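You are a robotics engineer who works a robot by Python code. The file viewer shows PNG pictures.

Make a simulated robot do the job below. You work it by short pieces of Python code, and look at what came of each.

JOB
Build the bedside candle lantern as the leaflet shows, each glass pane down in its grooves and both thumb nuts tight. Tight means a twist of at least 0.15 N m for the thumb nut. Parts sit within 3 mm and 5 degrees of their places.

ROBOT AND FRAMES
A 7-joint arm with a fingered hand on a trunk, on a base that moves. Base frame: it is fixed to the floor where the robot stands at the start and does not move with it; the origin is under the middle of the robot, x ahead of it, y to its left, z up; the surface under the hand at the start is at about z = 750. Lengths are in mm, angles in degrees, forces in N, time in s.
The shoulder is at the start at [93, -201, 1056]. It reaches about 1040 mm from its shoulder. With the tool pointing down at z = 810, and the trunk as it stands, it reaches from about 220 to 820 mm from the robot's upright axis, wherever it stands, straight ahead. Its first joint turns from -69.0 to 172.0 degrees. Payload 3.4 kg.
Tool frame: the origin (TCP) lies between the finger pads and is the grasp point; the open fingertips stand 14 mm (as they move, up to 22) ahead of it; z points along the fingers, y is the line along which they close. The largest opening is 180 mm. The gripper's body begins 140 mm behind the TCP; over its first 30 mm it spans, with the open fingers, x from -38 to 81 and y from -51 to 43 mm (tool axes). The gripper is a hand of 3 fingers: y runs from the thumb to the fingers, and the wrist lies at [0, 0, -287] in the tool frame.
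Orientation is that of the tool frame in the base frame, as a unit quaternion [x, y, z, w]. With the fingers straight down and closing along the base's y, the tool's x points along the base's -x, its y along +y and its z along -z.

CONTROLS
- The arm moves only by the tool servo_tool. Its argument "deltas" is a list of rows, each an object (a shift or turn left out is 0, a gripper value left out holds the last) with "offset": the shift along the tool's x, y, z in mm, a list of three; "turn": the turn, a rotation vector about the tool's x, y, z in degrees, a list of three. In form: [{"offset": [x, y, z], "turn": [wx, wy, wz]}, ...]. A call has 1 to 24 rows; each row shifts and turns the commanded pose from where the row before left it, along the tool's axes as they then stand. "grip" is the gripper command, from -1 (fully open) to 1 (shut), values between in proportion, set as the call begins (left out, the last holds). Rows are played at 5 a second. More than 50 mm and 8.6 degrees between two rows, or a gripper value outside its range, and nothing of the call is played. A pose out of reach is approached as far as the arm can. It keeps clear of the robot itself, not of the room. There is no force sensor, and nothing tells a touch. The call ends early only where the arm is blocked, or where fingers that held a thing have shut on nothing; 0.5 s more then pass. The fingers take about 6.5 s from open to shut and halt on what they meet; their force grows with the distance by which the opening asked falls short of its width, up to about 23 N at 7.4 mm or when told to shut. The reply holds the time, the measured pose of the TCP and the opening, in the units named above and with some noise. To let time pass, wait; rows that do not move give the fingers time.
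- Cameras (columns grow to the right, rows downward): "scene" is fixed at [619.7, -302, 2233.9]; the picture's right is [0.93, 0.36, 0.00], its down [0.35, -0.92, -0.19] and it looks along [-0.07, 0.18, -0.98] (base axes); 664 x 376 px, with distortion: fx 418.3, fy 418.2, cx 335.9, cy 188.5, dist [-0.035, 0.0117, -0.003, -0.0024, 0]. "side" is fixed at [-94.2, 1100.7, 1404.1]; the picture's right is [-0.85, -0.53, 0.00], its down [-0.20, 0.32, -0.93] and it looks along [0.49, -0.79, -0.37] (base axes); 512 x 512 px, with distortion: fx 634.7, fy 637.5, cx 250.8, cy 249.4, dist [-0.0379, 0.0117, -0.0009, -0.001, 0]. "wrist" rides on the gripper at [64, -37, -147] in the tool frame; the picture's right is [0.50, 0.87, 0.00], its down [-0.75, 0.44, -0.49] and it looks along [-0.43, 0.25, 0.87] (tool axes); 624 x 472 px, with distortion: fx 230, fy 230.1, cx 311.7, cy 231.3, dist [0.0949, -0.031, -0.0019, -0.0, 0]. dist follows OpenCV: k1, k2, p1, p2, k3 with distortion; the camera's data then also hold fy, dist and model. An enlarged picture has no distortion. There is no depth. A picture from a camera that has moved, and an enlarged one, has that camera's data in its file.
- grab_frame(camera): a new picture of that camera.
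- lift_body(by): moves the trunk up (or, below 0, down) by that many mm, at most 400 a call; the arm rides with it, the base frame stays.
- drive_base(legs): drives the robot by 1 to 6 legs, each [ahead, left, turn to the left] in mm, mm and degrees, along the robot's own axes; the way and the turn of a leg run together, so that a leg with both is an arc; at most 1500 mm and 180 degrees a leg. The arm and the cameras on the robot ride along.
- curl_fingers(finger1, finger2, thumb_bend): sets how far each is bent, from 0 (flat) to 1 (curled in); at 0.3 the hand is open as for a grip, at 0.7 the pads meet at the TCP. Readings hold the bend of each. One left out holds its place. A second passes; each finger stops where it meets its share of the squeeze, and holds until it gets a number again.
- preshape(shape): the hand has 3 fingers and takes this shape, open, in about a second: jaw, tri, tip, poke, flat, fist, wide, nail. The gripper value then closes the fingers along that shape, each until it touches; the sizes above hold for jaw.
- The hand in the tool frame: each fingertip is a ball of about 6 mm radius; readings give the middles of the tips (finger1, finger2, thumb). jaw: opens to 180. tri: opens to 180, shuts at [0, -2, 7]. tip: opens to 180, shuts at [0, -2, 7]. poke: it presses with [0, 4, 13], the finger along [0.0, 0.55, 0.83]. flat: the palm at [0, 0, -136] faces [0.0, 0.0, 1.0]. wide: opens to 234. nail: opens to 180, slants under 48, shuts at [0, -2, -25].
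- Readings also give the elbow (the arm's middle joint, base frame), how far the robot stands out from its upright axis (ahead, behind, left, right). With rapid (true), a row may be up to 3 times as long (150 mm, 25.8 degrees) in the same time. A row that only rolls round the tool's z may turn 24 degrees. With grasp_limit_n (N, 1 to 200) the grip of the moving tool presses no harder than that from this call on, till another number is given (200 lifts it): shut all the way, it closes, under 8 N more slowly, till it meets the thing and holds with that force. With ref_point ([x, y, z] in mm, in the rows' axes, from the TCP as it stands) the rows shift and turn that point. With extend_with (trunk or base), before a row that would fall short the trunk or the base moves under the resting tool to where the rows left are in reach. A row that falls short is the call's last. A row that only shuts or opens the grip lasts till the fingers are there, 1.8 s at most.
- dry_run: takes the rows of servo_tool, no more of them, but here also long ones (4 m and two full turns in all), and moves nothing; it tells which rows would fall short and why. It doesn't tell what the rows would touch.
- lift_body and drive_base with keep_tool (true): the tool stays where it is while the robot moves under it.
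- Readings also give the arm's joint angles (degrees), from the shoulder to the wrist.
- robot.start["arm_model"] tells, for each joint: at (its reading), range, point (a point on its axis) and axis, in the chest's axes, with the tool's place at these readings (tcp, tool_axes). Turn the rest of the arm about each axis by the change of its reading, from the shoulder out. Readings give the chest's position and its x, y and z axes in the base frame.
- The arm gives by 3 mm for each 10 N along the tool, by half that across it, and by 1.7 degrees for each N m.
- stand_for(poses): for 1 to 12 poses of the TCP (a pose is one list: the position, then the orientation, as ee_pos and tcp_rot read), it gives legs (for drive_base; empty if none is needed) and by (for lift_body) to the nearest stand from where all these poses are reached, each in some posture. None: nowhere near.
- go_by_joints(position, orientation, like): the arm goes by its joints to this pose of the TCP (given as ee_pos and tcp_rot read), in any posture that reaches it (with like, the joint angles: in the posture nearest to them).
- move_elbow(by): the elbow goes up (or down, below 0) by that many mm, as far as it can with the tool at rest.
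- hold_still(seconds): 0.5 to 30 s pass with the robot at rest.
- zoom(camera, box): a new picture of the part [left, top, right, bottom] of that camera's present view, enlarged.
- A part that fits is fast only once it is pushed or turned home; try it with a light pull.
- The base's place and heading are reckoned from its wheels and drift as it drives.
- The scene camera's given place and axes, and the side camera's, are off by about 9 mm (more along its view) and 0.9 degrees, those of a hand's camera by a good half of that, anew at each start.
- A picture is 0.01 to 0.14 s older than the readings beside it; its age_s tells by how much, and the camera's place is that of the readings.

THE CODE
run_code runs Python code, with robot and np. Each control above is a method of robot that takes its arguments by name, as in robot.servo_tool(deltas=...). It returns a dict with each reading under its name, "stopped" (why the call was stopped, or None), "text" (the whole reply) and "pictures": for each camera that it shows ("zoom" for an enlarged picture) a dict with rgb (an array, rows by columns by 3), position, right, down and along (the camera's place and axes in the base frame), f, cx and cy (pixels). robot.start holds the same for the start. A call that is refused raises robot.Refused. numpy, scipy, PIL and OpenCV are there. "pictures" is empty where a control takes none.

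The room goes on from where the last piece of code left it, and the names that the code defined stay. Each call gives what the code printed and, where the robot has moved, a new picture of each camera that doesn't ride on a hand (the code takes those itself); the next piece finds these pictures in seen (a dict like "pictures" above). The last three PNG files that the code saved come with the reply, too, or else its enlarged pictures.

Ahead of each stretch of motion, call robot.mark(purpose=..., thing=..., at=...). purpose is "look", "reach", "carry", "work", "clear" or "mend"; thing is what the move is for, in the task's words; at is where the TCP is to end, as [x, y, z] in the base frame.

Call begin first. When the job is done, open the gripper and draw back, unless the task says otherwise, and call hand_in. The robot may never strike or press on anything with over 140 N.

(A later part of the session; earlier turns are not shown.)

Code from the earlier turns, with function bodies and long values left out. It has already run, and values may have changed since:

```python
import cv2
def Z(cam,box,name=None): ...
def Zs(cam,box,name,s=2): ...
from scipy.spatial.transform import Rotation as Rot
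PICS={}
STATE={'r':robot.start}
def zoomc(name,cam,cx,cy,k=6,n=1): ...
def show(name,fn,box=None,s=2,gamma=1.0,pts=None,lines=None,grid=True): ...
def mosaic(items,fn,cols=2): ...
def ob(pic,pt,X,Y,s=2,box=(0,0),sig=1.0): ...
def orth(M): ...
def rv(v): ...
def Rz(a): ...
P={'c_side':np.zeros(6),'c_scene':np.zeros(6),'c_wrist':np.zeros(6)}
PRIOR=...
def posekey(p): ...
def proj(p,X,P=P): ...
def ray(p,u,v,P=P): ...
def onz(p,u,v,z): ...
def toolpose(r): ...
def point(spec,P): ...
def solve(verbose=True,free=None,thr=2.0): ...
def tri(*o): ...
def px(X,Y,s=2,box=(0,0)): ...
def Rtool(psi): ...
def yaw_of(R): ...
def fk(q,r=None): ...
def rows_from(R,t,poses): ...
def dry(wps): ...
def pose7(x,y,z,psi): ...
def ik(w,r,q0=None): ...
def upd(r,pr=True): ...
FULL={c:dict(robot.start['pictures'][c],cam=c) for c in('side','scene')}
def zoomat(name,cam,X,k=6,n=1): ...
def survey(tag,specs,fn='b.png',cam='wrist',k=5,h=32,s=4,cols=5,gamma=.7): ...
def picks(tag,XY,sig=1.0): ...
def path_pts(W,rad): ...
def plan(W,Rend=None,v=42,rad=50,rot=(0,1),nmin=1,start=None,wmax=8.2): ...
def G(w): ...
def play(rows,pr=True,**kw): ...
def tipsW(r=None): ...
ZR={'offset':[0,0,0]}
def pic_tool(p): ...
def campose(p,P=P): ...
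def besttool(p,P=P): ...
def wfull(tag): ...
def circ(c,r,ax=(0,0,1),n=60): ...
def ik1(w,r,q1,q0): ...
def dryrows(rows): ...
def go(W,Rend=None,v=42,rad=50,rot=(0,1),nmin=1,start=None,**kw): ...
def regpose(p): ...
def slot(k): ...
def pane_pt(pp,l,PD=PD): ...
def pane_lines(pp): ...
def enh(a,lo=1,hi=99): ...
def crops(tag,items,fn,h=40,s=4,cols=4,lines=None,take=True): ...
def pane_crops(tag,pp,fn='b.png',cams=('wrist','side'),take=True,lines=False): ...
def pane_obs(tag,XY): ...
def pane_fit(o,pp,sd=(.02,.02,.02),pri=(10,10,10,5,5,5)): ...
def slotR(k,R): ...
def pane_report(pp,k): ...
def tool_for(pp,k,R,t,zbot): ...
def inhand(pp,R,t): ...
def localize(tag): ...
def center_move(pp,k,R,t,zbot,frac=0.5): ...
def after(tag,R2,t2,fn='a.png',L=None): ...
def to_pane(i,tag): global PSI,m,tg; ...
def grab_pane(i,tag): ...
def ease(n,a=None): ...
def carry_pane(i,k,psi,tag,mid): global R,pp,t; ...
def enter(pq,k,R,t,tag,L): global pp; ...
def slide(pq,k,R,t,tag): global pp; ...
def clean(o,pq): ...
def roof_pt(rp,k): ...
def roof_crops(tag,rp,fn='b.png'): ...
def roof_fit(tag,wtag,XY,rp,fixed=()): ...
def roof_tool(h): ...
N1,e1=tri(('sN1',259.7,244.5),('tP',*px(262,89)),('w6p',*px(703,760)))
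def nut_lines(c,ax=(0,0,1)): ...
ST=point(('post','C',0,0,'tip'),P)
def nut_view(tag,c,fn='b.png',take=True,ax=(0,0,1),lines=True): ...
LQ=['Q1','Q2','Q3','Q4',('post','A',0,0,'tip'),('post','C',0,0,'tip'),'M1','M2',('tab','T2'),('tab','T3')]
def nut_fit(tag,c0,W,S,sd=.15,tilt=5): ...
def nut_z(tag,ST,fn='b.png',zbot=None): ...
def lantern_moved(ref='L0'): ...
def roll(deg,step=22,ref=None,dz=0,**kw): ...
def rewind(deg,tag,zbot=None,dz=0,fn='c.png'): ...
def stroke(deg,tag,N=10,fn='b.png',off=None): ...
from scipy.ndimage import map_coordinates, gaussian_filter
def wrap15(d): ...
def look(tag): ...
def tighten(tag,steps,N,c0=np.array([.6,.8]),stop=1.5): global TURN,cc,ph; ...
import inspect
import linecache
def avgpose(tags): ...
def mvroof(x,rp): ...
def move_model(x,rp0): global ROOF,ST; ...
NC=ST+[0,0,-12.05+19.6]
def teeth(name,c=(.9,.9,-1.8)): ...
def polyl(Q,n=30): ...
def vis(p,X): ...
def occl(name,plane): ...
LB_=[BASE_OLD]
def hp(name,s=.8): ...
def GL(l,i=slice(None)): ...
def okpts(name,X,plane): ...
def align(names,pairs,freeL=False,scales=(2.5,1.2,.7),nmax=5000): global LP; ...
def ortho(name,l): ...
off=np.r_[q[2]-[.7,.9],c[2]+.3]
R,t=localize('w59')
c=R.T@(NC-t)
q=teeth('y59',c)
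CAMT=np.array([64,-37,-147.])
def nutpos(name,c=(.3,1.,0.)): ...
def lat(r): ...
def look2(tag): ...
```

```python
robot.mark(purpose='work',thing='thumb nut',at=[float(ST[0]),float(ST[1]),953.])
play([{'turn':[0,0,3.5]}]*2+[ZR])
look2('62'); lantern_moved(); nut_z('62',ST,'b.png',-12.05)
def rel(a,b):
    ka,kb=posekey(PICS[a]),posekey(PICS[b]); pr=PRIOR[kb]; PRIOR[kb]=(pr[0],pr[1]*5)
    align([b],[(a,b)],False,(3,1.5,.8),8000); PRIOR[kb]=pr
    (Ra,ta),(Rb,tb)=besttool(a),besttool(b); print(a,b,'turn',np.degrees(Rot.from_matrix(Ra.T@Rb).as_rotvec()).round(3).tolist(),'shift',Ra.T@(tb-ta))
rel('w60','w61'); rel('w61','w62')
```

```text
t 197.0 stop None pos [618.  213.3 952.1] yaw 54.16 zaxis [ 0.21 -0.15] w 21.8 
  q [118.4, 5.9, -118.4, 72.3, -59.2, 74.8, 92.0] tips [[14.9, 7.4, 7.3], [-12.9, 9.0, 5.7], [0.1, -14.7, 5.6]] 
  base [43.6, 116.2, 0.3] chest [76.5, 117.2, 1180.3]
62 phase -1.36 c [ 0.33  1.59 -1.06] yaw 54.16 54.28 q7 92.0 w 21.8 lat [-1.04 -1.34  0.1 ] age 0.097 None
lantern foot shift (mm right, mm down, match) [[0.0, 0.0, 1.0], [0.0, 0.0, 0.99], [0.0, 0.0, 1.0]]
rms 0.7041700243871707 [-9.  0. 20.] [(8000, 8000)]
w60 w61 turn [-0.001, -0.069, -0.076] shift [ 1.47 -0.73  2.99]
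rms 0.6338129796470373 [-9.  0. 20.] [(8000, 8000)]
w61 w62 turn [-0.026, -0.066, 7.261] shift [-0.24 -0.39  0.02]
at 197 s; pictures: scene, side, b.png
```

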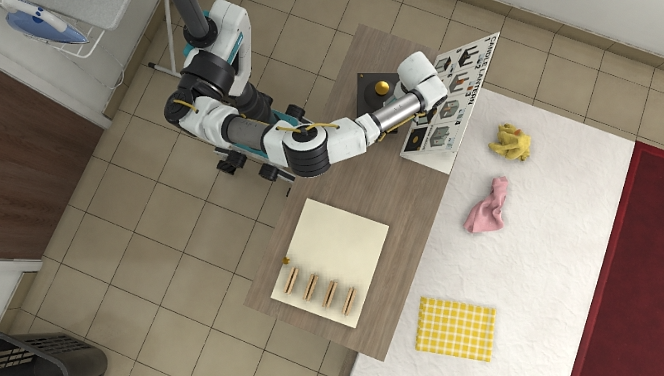

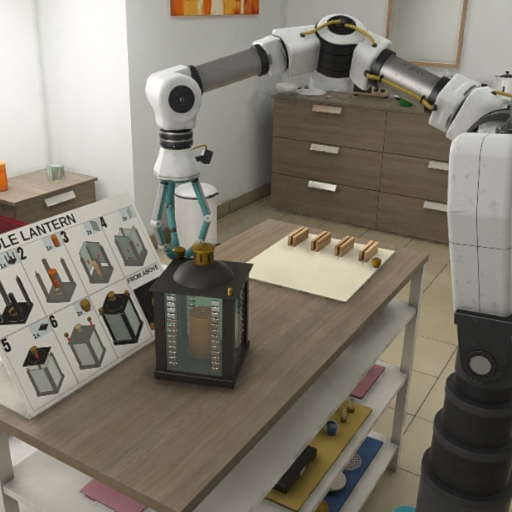

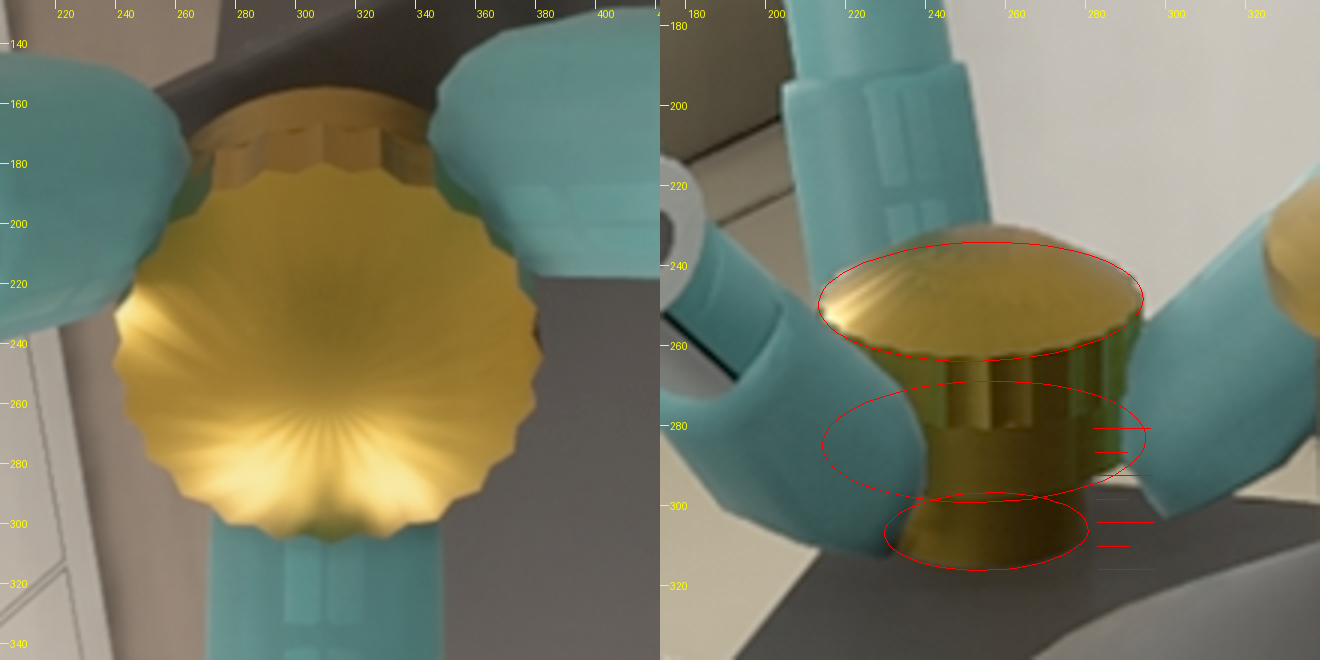

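```python
for n_ in ['50','51','52_0','53_0','53_1','54_0','54_1','54_2','55_0','60','61','62']:
    print(n_,nutpos('y'+n_),lat(PICS['y'+n_]['state']))
def teal(n):
    a=gaussian_filter(PICS[n]['rgb'].astype(float),(.8,.8,0)); return (a[...,1]+a[...,2]-2*a[...,0])/(a.sum(2)+10)
def edges(n):
    T=teal(n); out=[]
    def cr(v,thr=.08):
        i=np.where((v[:-1]-thr)*(v[1:]-thr)<0)[0]; return (i+(thr-v[i])/(v[i+1]-v[i]))
    return [(cr(T[110:280,215:225].mean(1))+110).round(1),(cr(T[110:260,395:405].mean(1))+110).round(1),(cr(T[325:335,230:390].mean(0))+230).round(1)]
for n_ in ['51','52_0','53_0','53_1','54_0','54_1','54_2','55_0','61','62']: print(n_,edges('y'+n_))
mosaic([('y'+n_,dict(box=[162,96,462,376],s=1.7,gamma=.7)) for n_ in('53_0','53_1','54_1','55_0','61','62')],'a.png',3)
mosaic([(n_,dict(box=[150,170,370,350],s=2.4,gamma=.7)) for n_ in('z52','z53','z54','z55','z61','z62')],'b.png',3)
```

```text
50 (np.float64(6.073196183627322), array([0.53, 0.46, 0.65])) [0.17 0.01 0.2 ]
51 (np.float64(5.991771642222613), array([-0.78,  2.11,  1.19])) [ 0.77 -0.6   0.4 ]
52_0 (np.float64(3.451474650030805), array([0.2 , 1.58, 0.72])) [-0.41 -1.04  0.4 ]
53_0 (np.float64(4.307497256105893), array([0.04, 0.59, 0.42])) [-1.5   0.02 -0.4 ]
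53_1 (np.float64(0.13173402614813925), array([-0.88,  0.36, -0.89])) [-3.34 -2.12 -0.4 ]
54_0 (np.float64(0.05510902210892413), array([-1.27,  0.46, -1.4 ])) [-2.91 -0.95  0.7 ]
54_1 (np.float64(-0.00811983805160314), array([-1.56,  0.72, -1.18])) [-1.15 -0.42  0.7 ]
54_2 (np.float64(-1.4169424727588356), array([-1.8 ,  0.84, -0.94])) [-1.15  0.33  0.7 ]
55_0 (np.float64(-6.8956028690806574), array([-1.21,  1.13, -1.  ])) [-3.34  0.33  0.7 ]
60 (np.float64(5.803738338967008), array([1.74, 0.51, 1.53])) [-0.5  -0.23  0.  ]
61 (np.float64(5.83580599052285), array([ 0.07,  1.26, -1.06])) [-0.58  1.48  0.1 ]
62 (np.float64(-1.3621427855794768), array([ 0.34,  1.59, -1.06])) [-1.04 -1.34  0.1 ]
51 [array([144. , 234.3]), array([137.9, 225.9]), array([267.2, 345.9])]
52_0 [array([142.6, 235. ]), array([132.5, 217.8]), array([267.8, 346.6])]
53_0 [array([142.5, 230.9]), array([132.1, 220.7]), array([261.2, 341.9])]
53_1 [array([141.9, 231.1]), array([124.3, 215.4]), array([274.1, 354.3])]
54_0 [array([143.5, 233.8]), array([129.2, 219.9]), array([270. , 350.1])]
54_1 [array([145.3, 235.3]), array([132.2, 222.8]), array([267.7, 347.6])]
54_2 [array([145.4, 234.5]), array([134.8, 225.2]), array([263.1, 342.6])]
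55_0 [array([145.9, 234.9]), array([130.6, 220.2]), array([263.3, 342.6])]
61 [array([145.4, 233.4]), array([137. , 225.5]), array([261.6, 339.6])]
62 [array([145.7, 234. ]), array([129.1, 218.7]), array([271. , 349.3])]
at 197 s; pictures: a.png, b.png
```

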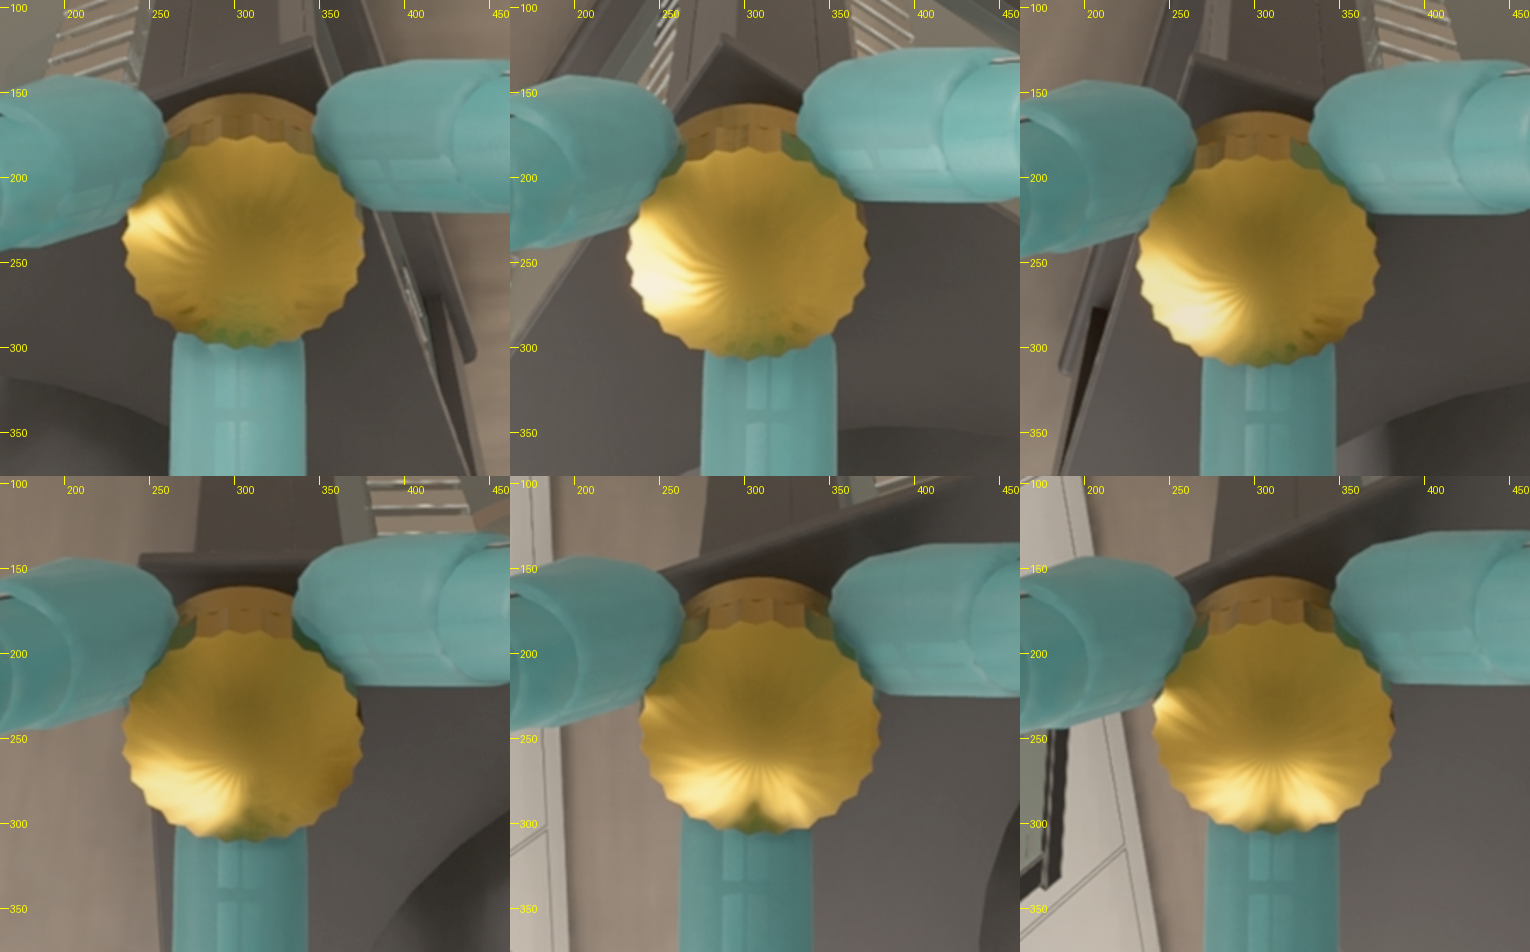

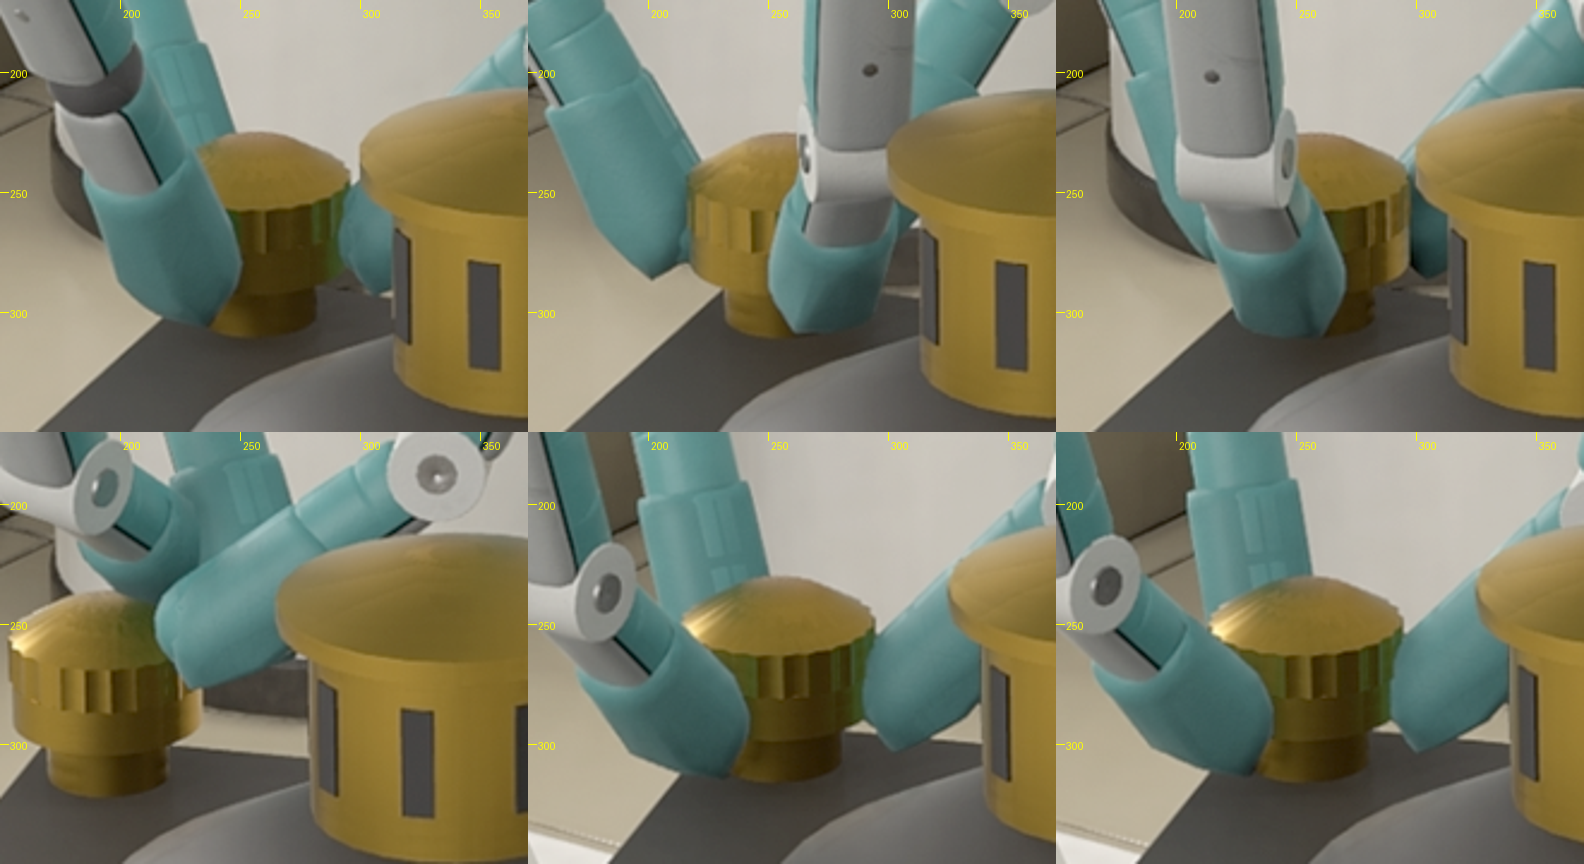

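```python
play([ZR]+[{'turn':[0,0,5]}]*2+[ZR],grip=G(14))
look2('63'); lantern_moved(); nut_z('63',ST,'b.png',-12.05); print(edges('y63')); rel('w62','w63')
```

```text
t 198.3 stop None pos [618.6 211.4 950.9] yaw 44.56 zaxis [0. 0.] w 21.7 
  q [118.9, 5.6, -119.4, 72.3, -58.1, 74.3, 101.3] tips [[14.3, 5.3, 4.9], [-12.2, 9.1, 5.7], [-0.3, -14.0, 6.1]] 
  base [43.5, 116.1, 0.3] chest [76.4, 116.5, 1180.3]
63 phase 3.77 c [-0.69  1.72 -1.08] yaw 44.56 44.43 q7 101.3 w 21.7 lat [-2.56 -1.78 -0.3 ] age 0.1 None
lantern foot shift (mm right, mm down, match) [[0.0, 0.0, 1.0], [0.0, 0.0, 0.99], [0.0, 0.0, 1.0]]
[array([148.5, 239.8]), array([125.8, 217. ]), array([276.1, 354.1])]
rms 0.6364596648024978 [-9.  0. 20.] [(8000, 8000)]
w62 w63 turn [-0.088, 0.133, 9.832] shift [0.93 0.07 0.48]
at 198 s; pictures: scene, side, b.png
```

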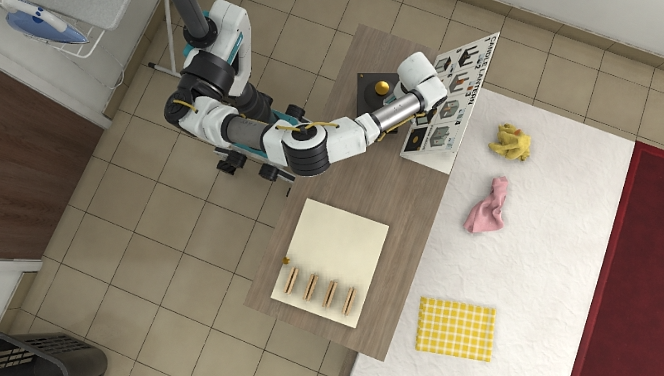

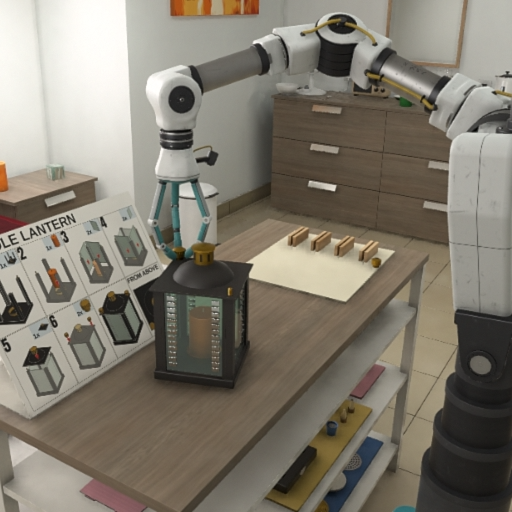

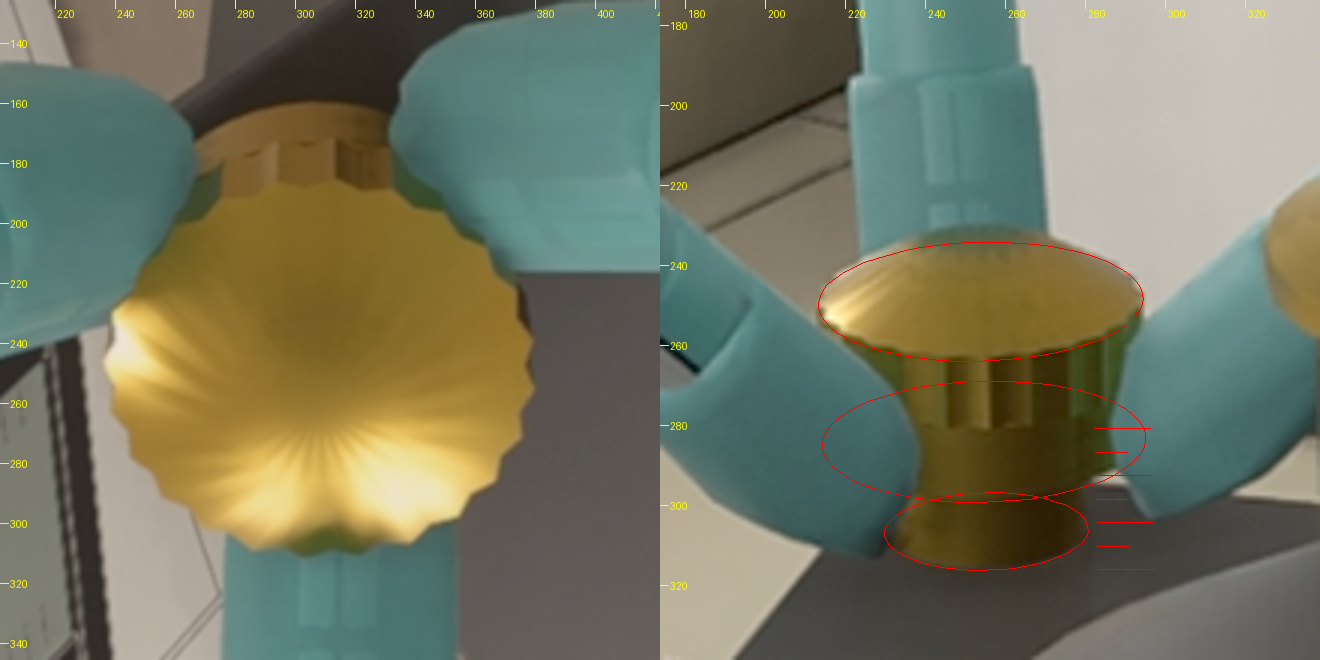

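```python
robot.mark(purpose='clear',thing='thumb nut',at=[float(ST[0]),float(ST[1]),953.])
play([ZR],grip=G(42))
look2('64'); lantern_moved(); nut_z('64',ST,'b.png',-12.05); rel('w63','w64'); rel('w60','w64')
```

```text
t 200.2 stop None pos [616.9 213.2 952.2] yaw 44.41 zaxis [ 0.04 -0.11] w 42.8 
  q [118.9, 5.6, -119.4, 72.2, -58.1, 74.4, 101.3] tips [[23.3, 13.4, 7.4], [-22.8, 14.6, 7.1], [0.2, -27.2, 6.7]] 
  base [43.5, 116.2, 0.3] chest [75.1, 117.1, 1179.4]
64 phase 3.66 c [-0.92  0.86  0.27] yaw 44.41 44.44 q7 101.3 w 42.8 lat [-0.05 -1.24  0.2 ] age 0.121 None
lantern foot shift (mm right, mm down, match) [[0.0, 0.0, 1.0], [0.0, 0.0, 1.0], [0.0, 0.0, 1.0]]
rms 0.6083362817596956 [-9.  0. 20.] [(8000, 8000)]
w63 w64 turn [0.02, -0.017, 0.051] shift [ 0.27  0.84 -1.57]
rms 0.8995807423347799 [-9.  0. 20.] [(8000, 8000)]
w60 w64 turn [-0.1, -0.025, 17.076] shift [ 2.22 -0.02  1.87]
at 200 s; pictures: scene, side, b.png
```

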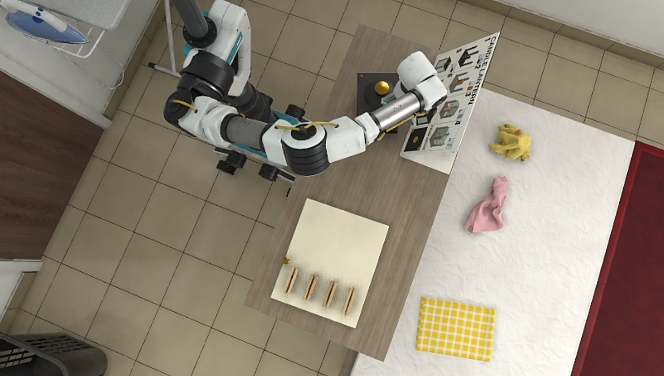

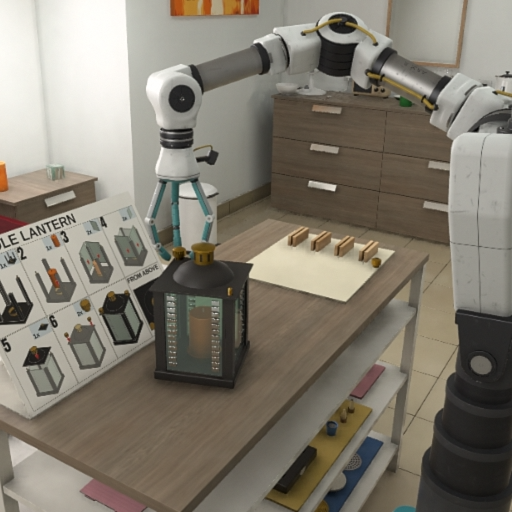

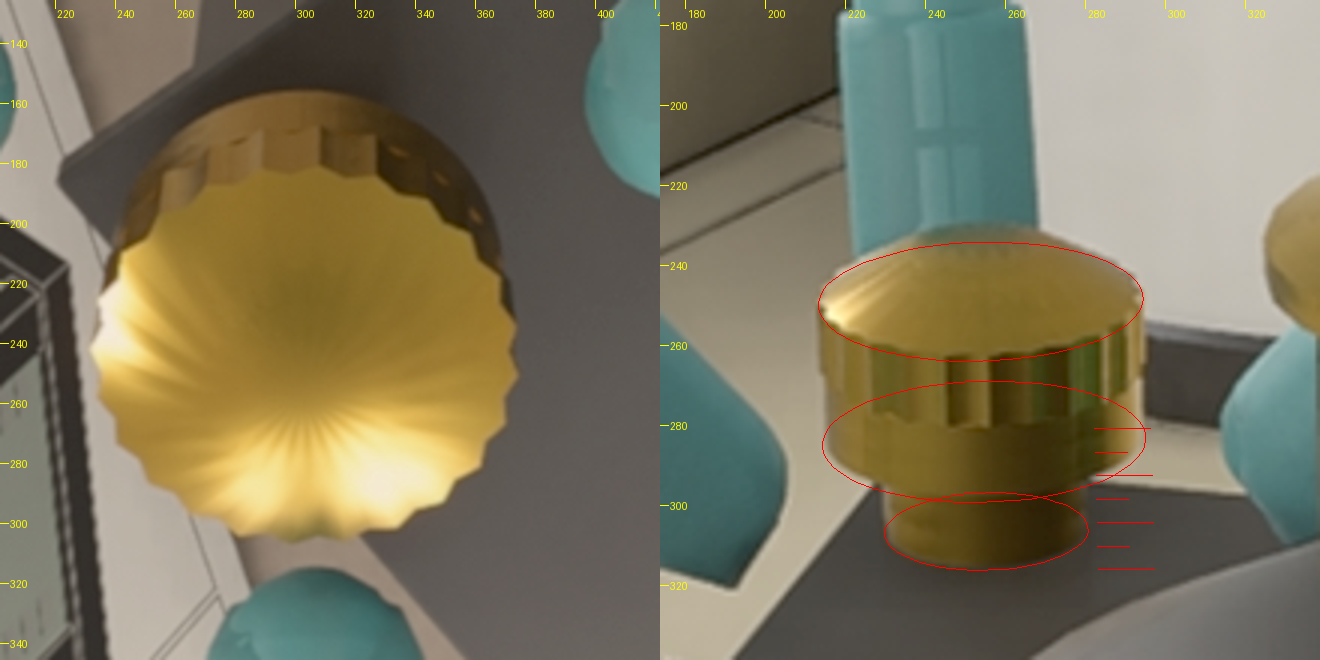

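```python
def track(a,b,u,v,h=9):
    g=lambda n:cv2.resize(cv2.cvtColor(PICS[n]['rgb'],cv2.COLOR_RGB2GRAY).astype(np.float32),None,fx=8,fy=8,interpolation=cv2.INTER_CUBIC)
    A,B=g(a),g(b); s=cv2.matchTemplate(B[8*(v-h-8):8*(v+h+8),8*(u-h-8):8*(u+h+8)],A[8*(v-h):8*(v+h),8*(u-h):8*(u+h)],cv2.TM_CCOEFF_NORMED); _,mx,_,l=cv2.minMaxLoc(s); return np.array(l)/8-8
pts={'thK':(170,223,10),'thD':(263,217,7),'f1K':(430,226,10),'f1D':(365,197,5),'f2K':(307,366,9),'f2D':(307,285,7)}
show('w61','a.png',box=[120,160,480,400],s=3.5,gamma=.7,pts={k:v[:2] for k,v in pts.items()})
for n_ in ['w51','w52_0','w53_0','w53_1','w54_0','w54_1','w54_2','w55_0','w62','w63']:
    T={k:track('w61',n_,*v) for k,v in pts.items()}; print(n_,{k:v.round(1).tolist() for k,v in T.items()},'inward K %.2f D %.2f'%(T['thK'][0]-T['f1K'][0]-T['f2K'][1],T['thD'][0]-T['f1D'][0]-T['f2D'][1]))
```

```text
w51 {'thK': [0.9, 1.0], 'thD': [0.9, 0.8], 'f1K': [-0.1, -0.1], 'f1D': [-0.9, -0.2], 'f2K': [-2.8, 1.1], 'f2D': [-1.4, 1.4]} inward K -0.12 D 0.38
w52_0 {'thK': [0.5, 0.4], 'thD': [0.5, -0.1], 'f1K': [-0.5, -0.8], 'f1D': [-0.4, -1.2], 'f2K': [0.2, 0.5], 'f2D': [1.2, 0.6]} inward K 0.50 D 0.25
w53_0 {'thK': [0.0, -0.1], 'thD': [-0.8, -0.5], 'f1K': [-2.0, -0.5], 'f1D': [-1.4, -1.0], 'f2K': [-0.6, 0.5], 'f2D': [0.0, 0.5]} inward K 1.50 D 0.12
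w53_1 {'thK': [0.0, 0.1], 'thD': [-0.6, 0.1], 'f1K': [-3.8, -2.6], 'f1D': [-4.1, -2.9], 'f2K': [1.5, 0.6], 'f2D': [2.6, 0.6]} inward K 3.12 D 2.88
w54_0 {'thK': [2.1, 0.8], 'thD': [0.1, 0.1], 'f1K': [-3.8, -2.0], 'f1D': [-4.2, -2.0], 'f2K': [1.0, 0.6], 'f2D': [2.0, 0.5]} inward K 5.25 D 3.88
w54_1 {'thK': [1.2, 0.9], 'thD': [0.4, 0.5], 'f1K': [-3.6, -1.4], 'f1D': [-3.8, -1.2], 'f2K': [1.0, 0.6], 'f2D': [1.9, 0.8]} inward K 4.25 D 3.38
w54_2 {'thK': [3.8, 1.1], 'thD': [0.4, 0.1], 'f1K': [-3.4, -0.8], 'f1D': [-3.2, -0.6], 'f2K': [0.2, 0.8], 'f2D': [0.6, 0.9]} inward K 6.38 D 2.75
w55_0 {'thK': [2.2, 0.6], 'thD': [0.4, 0.1], 'f1K': [-3.4, -1.5], 'f1D': [-3.2, -1.8], 'f2K': [0.4, 0.8], 'f2D': [0.9, 1.0]} inward K 4.88 D 2.62
w62 {'thK': [0.8, 0.0], 'thD': [0.0, 0.1], 'f1K': [-0.2, -1.4], 'f1D': [-0.5, -1.9], 'f2K': [1.5, 0.1], 'f2D': [2.5, 0.1]} inward K 0.88 D 0.38
w63 {'thK': [0.8, 0.0], 'thD': [0.8, 0.6], 'f1K': [-2.9, -2.5], 'f1D': [-3.2, -2.9], 'f2K': [2.1, 0.1], 'f2D': [3.2, 0.1]} inward K 3.50 D 3.88
at 200 s; pictures: a.png
```

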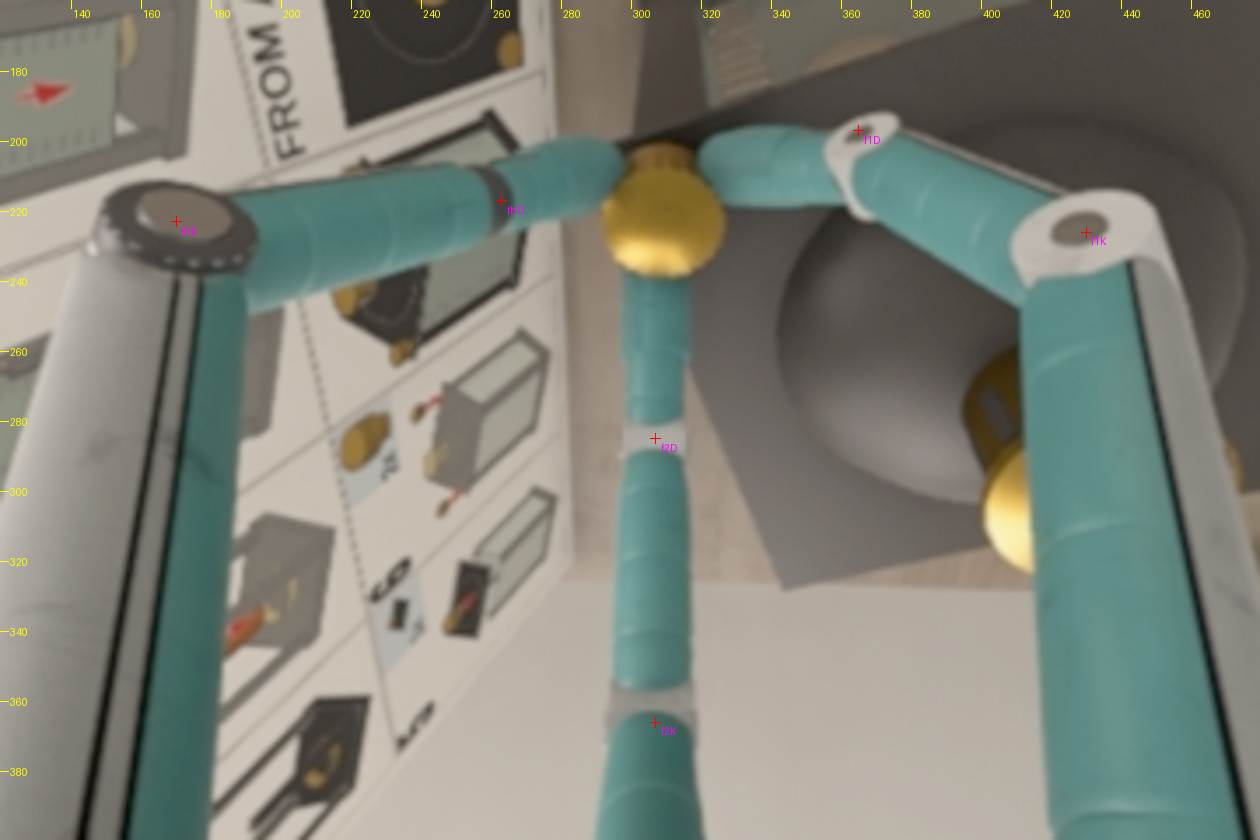

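```python
zoomat('tn2','scene',N1+[20,-20,0],6,4); zoomat('sn2','side',N1+[20,-20,0],6,4)
mosaic([('tn2',dict(box=[202,58,462,358],s=3,lines=[proj('tn2',l) for l in nut_lines(N1)])),('sn2',dict(box=[126,136,386,386],s=3,lines=[proj('sn2',l) for l in nut_lines(N1)]))],'a.png')
```

```text
at 200 s; pictures: a.png
```

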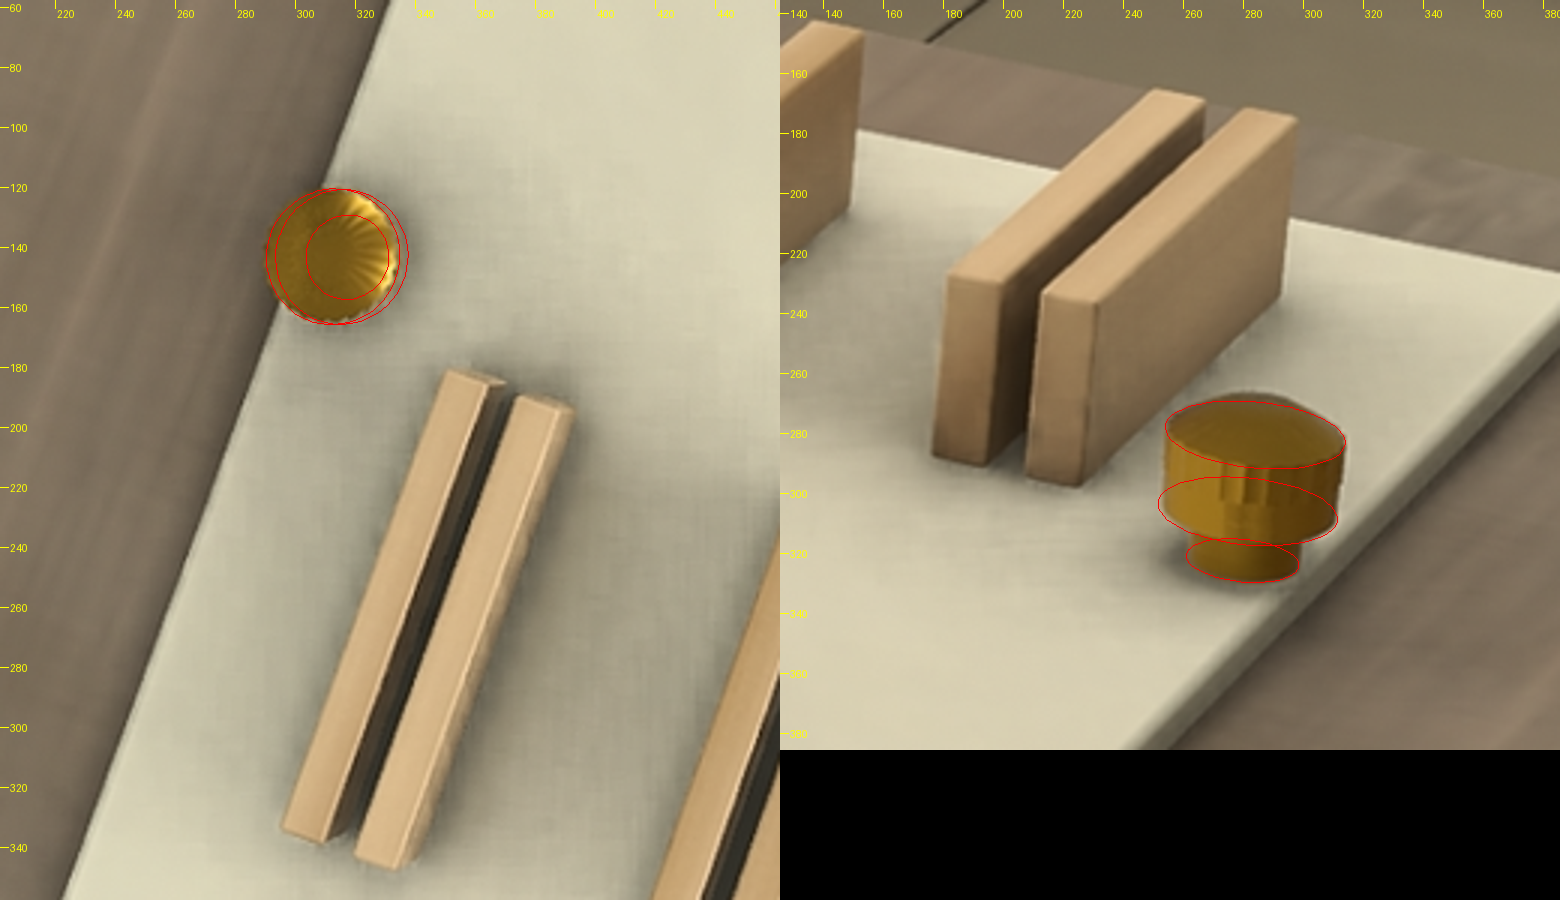

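```python
for i,(a,b) in enumerate([((445,372),(1099,303)),((281,828),(1298,118)),((562,408),(947,273)),((398,870),(1155,88))]):
    X,e=tri(('tn2',*px(*a,3,(202,58))),('sn2',*px(b[0]-780,b[1],3,(126,136)))); P['S%d'%i]=X; d_=X-N1; print(X,e,np.hypot(*d_[:2]),np.degrees(np.arctan2(d_[1],d_[0])))
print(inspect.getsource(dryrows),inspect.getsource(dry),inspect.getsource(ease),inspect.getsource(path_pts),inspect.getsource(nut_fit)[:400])
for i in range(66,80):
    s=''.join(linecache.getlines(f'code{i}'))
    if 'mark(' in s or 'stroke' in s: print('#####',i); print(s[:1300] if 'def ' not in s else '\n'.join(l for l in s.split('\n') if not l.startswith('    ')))
```

```text
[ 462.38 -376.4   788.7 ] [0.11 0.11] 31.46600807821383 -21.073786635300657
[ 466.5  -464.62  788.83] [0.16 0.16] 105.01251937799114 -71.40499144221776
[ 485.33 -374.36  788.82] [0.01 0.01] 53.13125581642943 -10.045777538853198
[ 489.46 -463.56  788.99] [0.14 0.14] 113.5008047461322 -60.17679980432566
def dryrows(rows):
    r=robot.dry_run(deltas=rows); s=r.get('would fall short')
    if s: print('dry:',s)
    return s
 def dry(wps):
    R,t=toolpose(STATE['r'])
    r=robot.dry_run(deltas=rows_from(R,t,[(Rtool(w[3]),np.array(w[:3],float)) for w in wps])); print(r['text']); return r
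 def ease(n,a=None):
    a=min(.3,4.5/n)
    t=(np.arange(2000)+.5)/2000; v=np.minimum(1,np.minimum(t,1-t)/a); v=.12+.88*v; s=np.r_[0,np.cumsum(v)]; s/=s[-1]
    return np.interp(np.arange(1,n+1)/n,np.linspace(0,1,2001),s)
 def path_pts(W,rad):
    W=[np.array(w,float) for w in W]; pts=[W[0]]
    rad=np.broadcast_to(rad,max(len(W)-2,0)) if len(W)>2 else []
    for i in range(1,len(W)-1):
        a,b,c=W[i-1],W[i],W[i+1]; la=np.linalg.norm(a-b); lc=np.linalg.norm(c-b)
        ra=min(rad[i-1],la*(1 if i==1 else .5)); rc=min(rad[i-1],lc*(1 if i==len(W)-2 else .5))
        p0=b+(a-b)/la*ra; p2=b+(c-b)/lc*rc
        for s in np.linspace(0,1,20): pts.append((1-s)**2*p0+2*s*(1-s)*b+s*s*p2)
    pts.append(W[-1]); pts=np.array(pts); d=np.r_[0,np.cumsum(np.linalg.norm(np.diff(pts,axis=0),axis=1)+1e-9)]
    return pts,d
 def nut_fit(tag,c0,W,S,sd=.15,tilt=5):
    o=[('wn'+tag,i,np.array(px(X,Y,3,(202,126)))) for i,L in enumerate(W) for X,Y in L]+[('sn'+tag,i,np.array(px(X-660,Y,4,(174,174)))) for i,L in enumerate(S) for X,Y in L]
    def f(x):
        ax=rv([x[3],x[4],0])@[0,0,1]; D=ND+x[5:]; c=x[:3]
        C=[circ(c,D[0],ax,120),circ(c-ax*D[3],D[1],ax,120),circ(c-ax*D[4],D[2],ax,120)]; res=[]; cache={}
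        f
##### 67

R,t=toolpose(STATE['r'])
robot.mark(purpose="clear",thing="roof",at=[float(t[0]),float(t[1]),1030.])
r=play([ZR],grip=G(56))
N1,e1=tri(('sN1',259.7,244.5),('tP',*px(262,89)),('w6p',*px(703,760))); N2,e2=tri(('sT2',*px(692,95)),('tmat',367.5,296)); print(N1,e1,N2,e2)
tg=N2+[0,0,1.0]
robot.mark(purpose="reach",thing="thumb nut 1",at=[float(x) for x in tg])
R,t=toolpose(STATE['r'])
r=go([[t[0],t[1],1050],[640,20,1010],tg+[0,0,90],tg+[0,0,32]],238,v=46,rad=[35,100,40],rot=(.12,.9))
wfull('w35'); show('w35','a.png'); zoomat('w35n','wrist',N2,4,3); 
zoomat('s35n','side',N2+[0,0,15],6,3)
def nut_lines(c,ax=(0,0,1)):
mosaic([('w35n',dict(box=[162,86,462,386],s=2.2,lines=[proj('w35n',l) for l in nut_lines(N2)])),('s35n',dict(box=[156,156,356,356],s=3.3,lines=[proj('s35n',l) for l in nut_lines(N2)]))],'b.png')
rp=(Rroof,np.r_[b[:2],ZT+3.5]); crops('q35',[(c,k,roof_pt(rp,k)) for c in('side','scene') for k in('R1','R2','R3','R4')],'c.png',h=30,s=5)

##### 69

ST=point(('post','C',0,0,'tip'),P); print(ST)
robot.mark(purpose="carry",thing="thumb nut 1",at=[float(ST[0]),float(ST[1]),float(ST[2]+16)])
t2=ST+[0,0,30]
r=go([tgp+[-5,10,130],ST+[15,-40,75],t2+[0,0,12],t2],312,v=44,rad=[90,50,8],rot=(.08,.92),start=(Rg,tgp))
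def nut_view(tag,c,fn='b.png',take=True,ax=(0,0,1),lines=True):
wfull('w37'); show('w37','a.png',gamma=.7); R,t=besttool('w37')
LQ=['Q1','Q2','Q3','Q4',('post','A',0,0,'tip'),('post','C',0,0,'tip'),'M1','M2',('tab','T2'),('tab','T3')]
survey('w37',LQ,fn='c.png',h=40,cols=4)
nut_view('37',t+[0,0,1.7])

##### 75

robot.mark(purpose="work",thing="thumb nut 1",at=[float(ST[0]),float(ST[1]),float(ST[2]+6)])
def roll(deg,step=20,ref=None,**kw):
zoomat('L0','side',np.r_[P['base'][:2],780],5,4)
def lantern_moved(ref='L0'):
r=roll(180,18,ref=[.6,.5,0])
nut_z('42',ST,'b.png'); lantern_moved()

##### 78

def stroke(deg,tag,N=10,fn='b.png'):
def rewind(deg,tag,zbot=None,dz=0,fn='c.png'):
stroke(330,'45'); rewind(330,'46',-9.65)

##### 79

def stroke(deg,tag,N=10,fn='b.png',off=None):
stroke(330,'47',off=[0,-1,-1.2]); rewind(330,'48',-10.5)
at 200 s; pictures: none, as the robot has not moved
```

```python
def go_yaw(W,dpsi,n,rad,start=None,wts=None,run=True,**kw):
    R,t=start if start is not None else toolpose(STATE['r']); y0=yaw_of(R); tilt=Rot.from_matrix(R@Rtool(y0).T).as_rotvec()
    pts,d=path_pts([t]+list(W),rad); S=ease(n); w=np.r_[.5,np.ones(n-2),.5] if wts is None else np.array(wts,float); U=np.cumsum(w)/w.sum()
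    poses=[(Rot.from_rotvec(tilt*(1-u)).as_matrix()@Rtool(y0+dpsi*u),np.array([np.interp(s*d[-1],d,pts[:,k]) for k in range(3)])) for s,u in zip(S,U)]
    rows=rows_from(R,t,poses); print('max row',max(np.linalg.norm(q['offset']) for q in rows),max(np.linalg.norm(q['turn']) for q in rows))
    if not run: print(np.array([p[1] for p in poses]).round()); print(robot.dry_run(deltas=rows)['text']); return
    if dryrows(rows): raise RuntimeError('would fall short')
    return play(rows,**kw)
args=([[ST[0],ST[1],1015],N1+[10,30,110],N1+[0,0,60],N1+[0,0,33]],193,24,[35,90,20])
go_yaw(*args,run=False)
robot.mark(purpose='reach',thing='thumb nut 2',at=[float(x) for x in N1])
go_yaw(*args)
wfull('w65'); show('w65','a.png',gamma=.8); survey('w65',['S0','S1','S2','S3','M1','M2',('tab','T1'),('tab','T2'),('tab','T3')],fn='c.png',h=40,cols=4); nut_view('65',N1)
```

```text
max row 35.70397243948286 8.391307566393214
[[ 617.  213.  960.]
 [ 617.  213.  975.]
 [ 616.  211.  996.]
 [ 608.  189. 1009.]
 [ 598.  156. 1002.]
 [ 588.  123.  994.]
 [ 577.   90.  986.]
 [ 567.   56.  979.]
 [ 556.   23.  971.]
 [ 546.  -10.  964.]
 [ 535.  -43.  956.]
 [ 525.  -77.  948.]
 [ 514. -110.  941.]
 [ 504. -143.  933.]
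 [ 493. -176.  925.]
 [ 483. -210.  918.]
 [ 472. -243.  910.]
 [ 462. -276.  902.]
 [ 451. -309.  891.]
 [ 442. -338.  876.]
 [ 436. -356.  854.]
 [ 434. -363.  834.]
 [ 433. -365.  820.]
 [ 433. -365.  812.]]
every row is in reach
fingertips at the last pose, as now bent (base frame): [[456.0, -353.0, 807.0], [432.0, -392.0, 807.0], [410.0, -351.0, 807.0]]
max row 35.70397243948286 8.391307566393214
t 205.9 stop None pos [ 431.1 -363.3  813.4] yaw -123.03 zaxis [ 0.05 -0.1 ] w 42.8 
  q [113.0, 93.8, -118.4, 106.2, -94.5, 80.5, -133.9] tips [[23.3, 13.4, 7.4], [-22.8, 14.6, 7.1], [0.2, -27.2, 6.7]] 
  base [43.5, 116.2, 0.3] chest [73.4, 111.1, 1180.9]
reading - picture [-1.42 -1.78 -0.64  0.08 -0.06 -0.05]
at 206 s; pictures: scene, side, a.png, c.png, b.png
```

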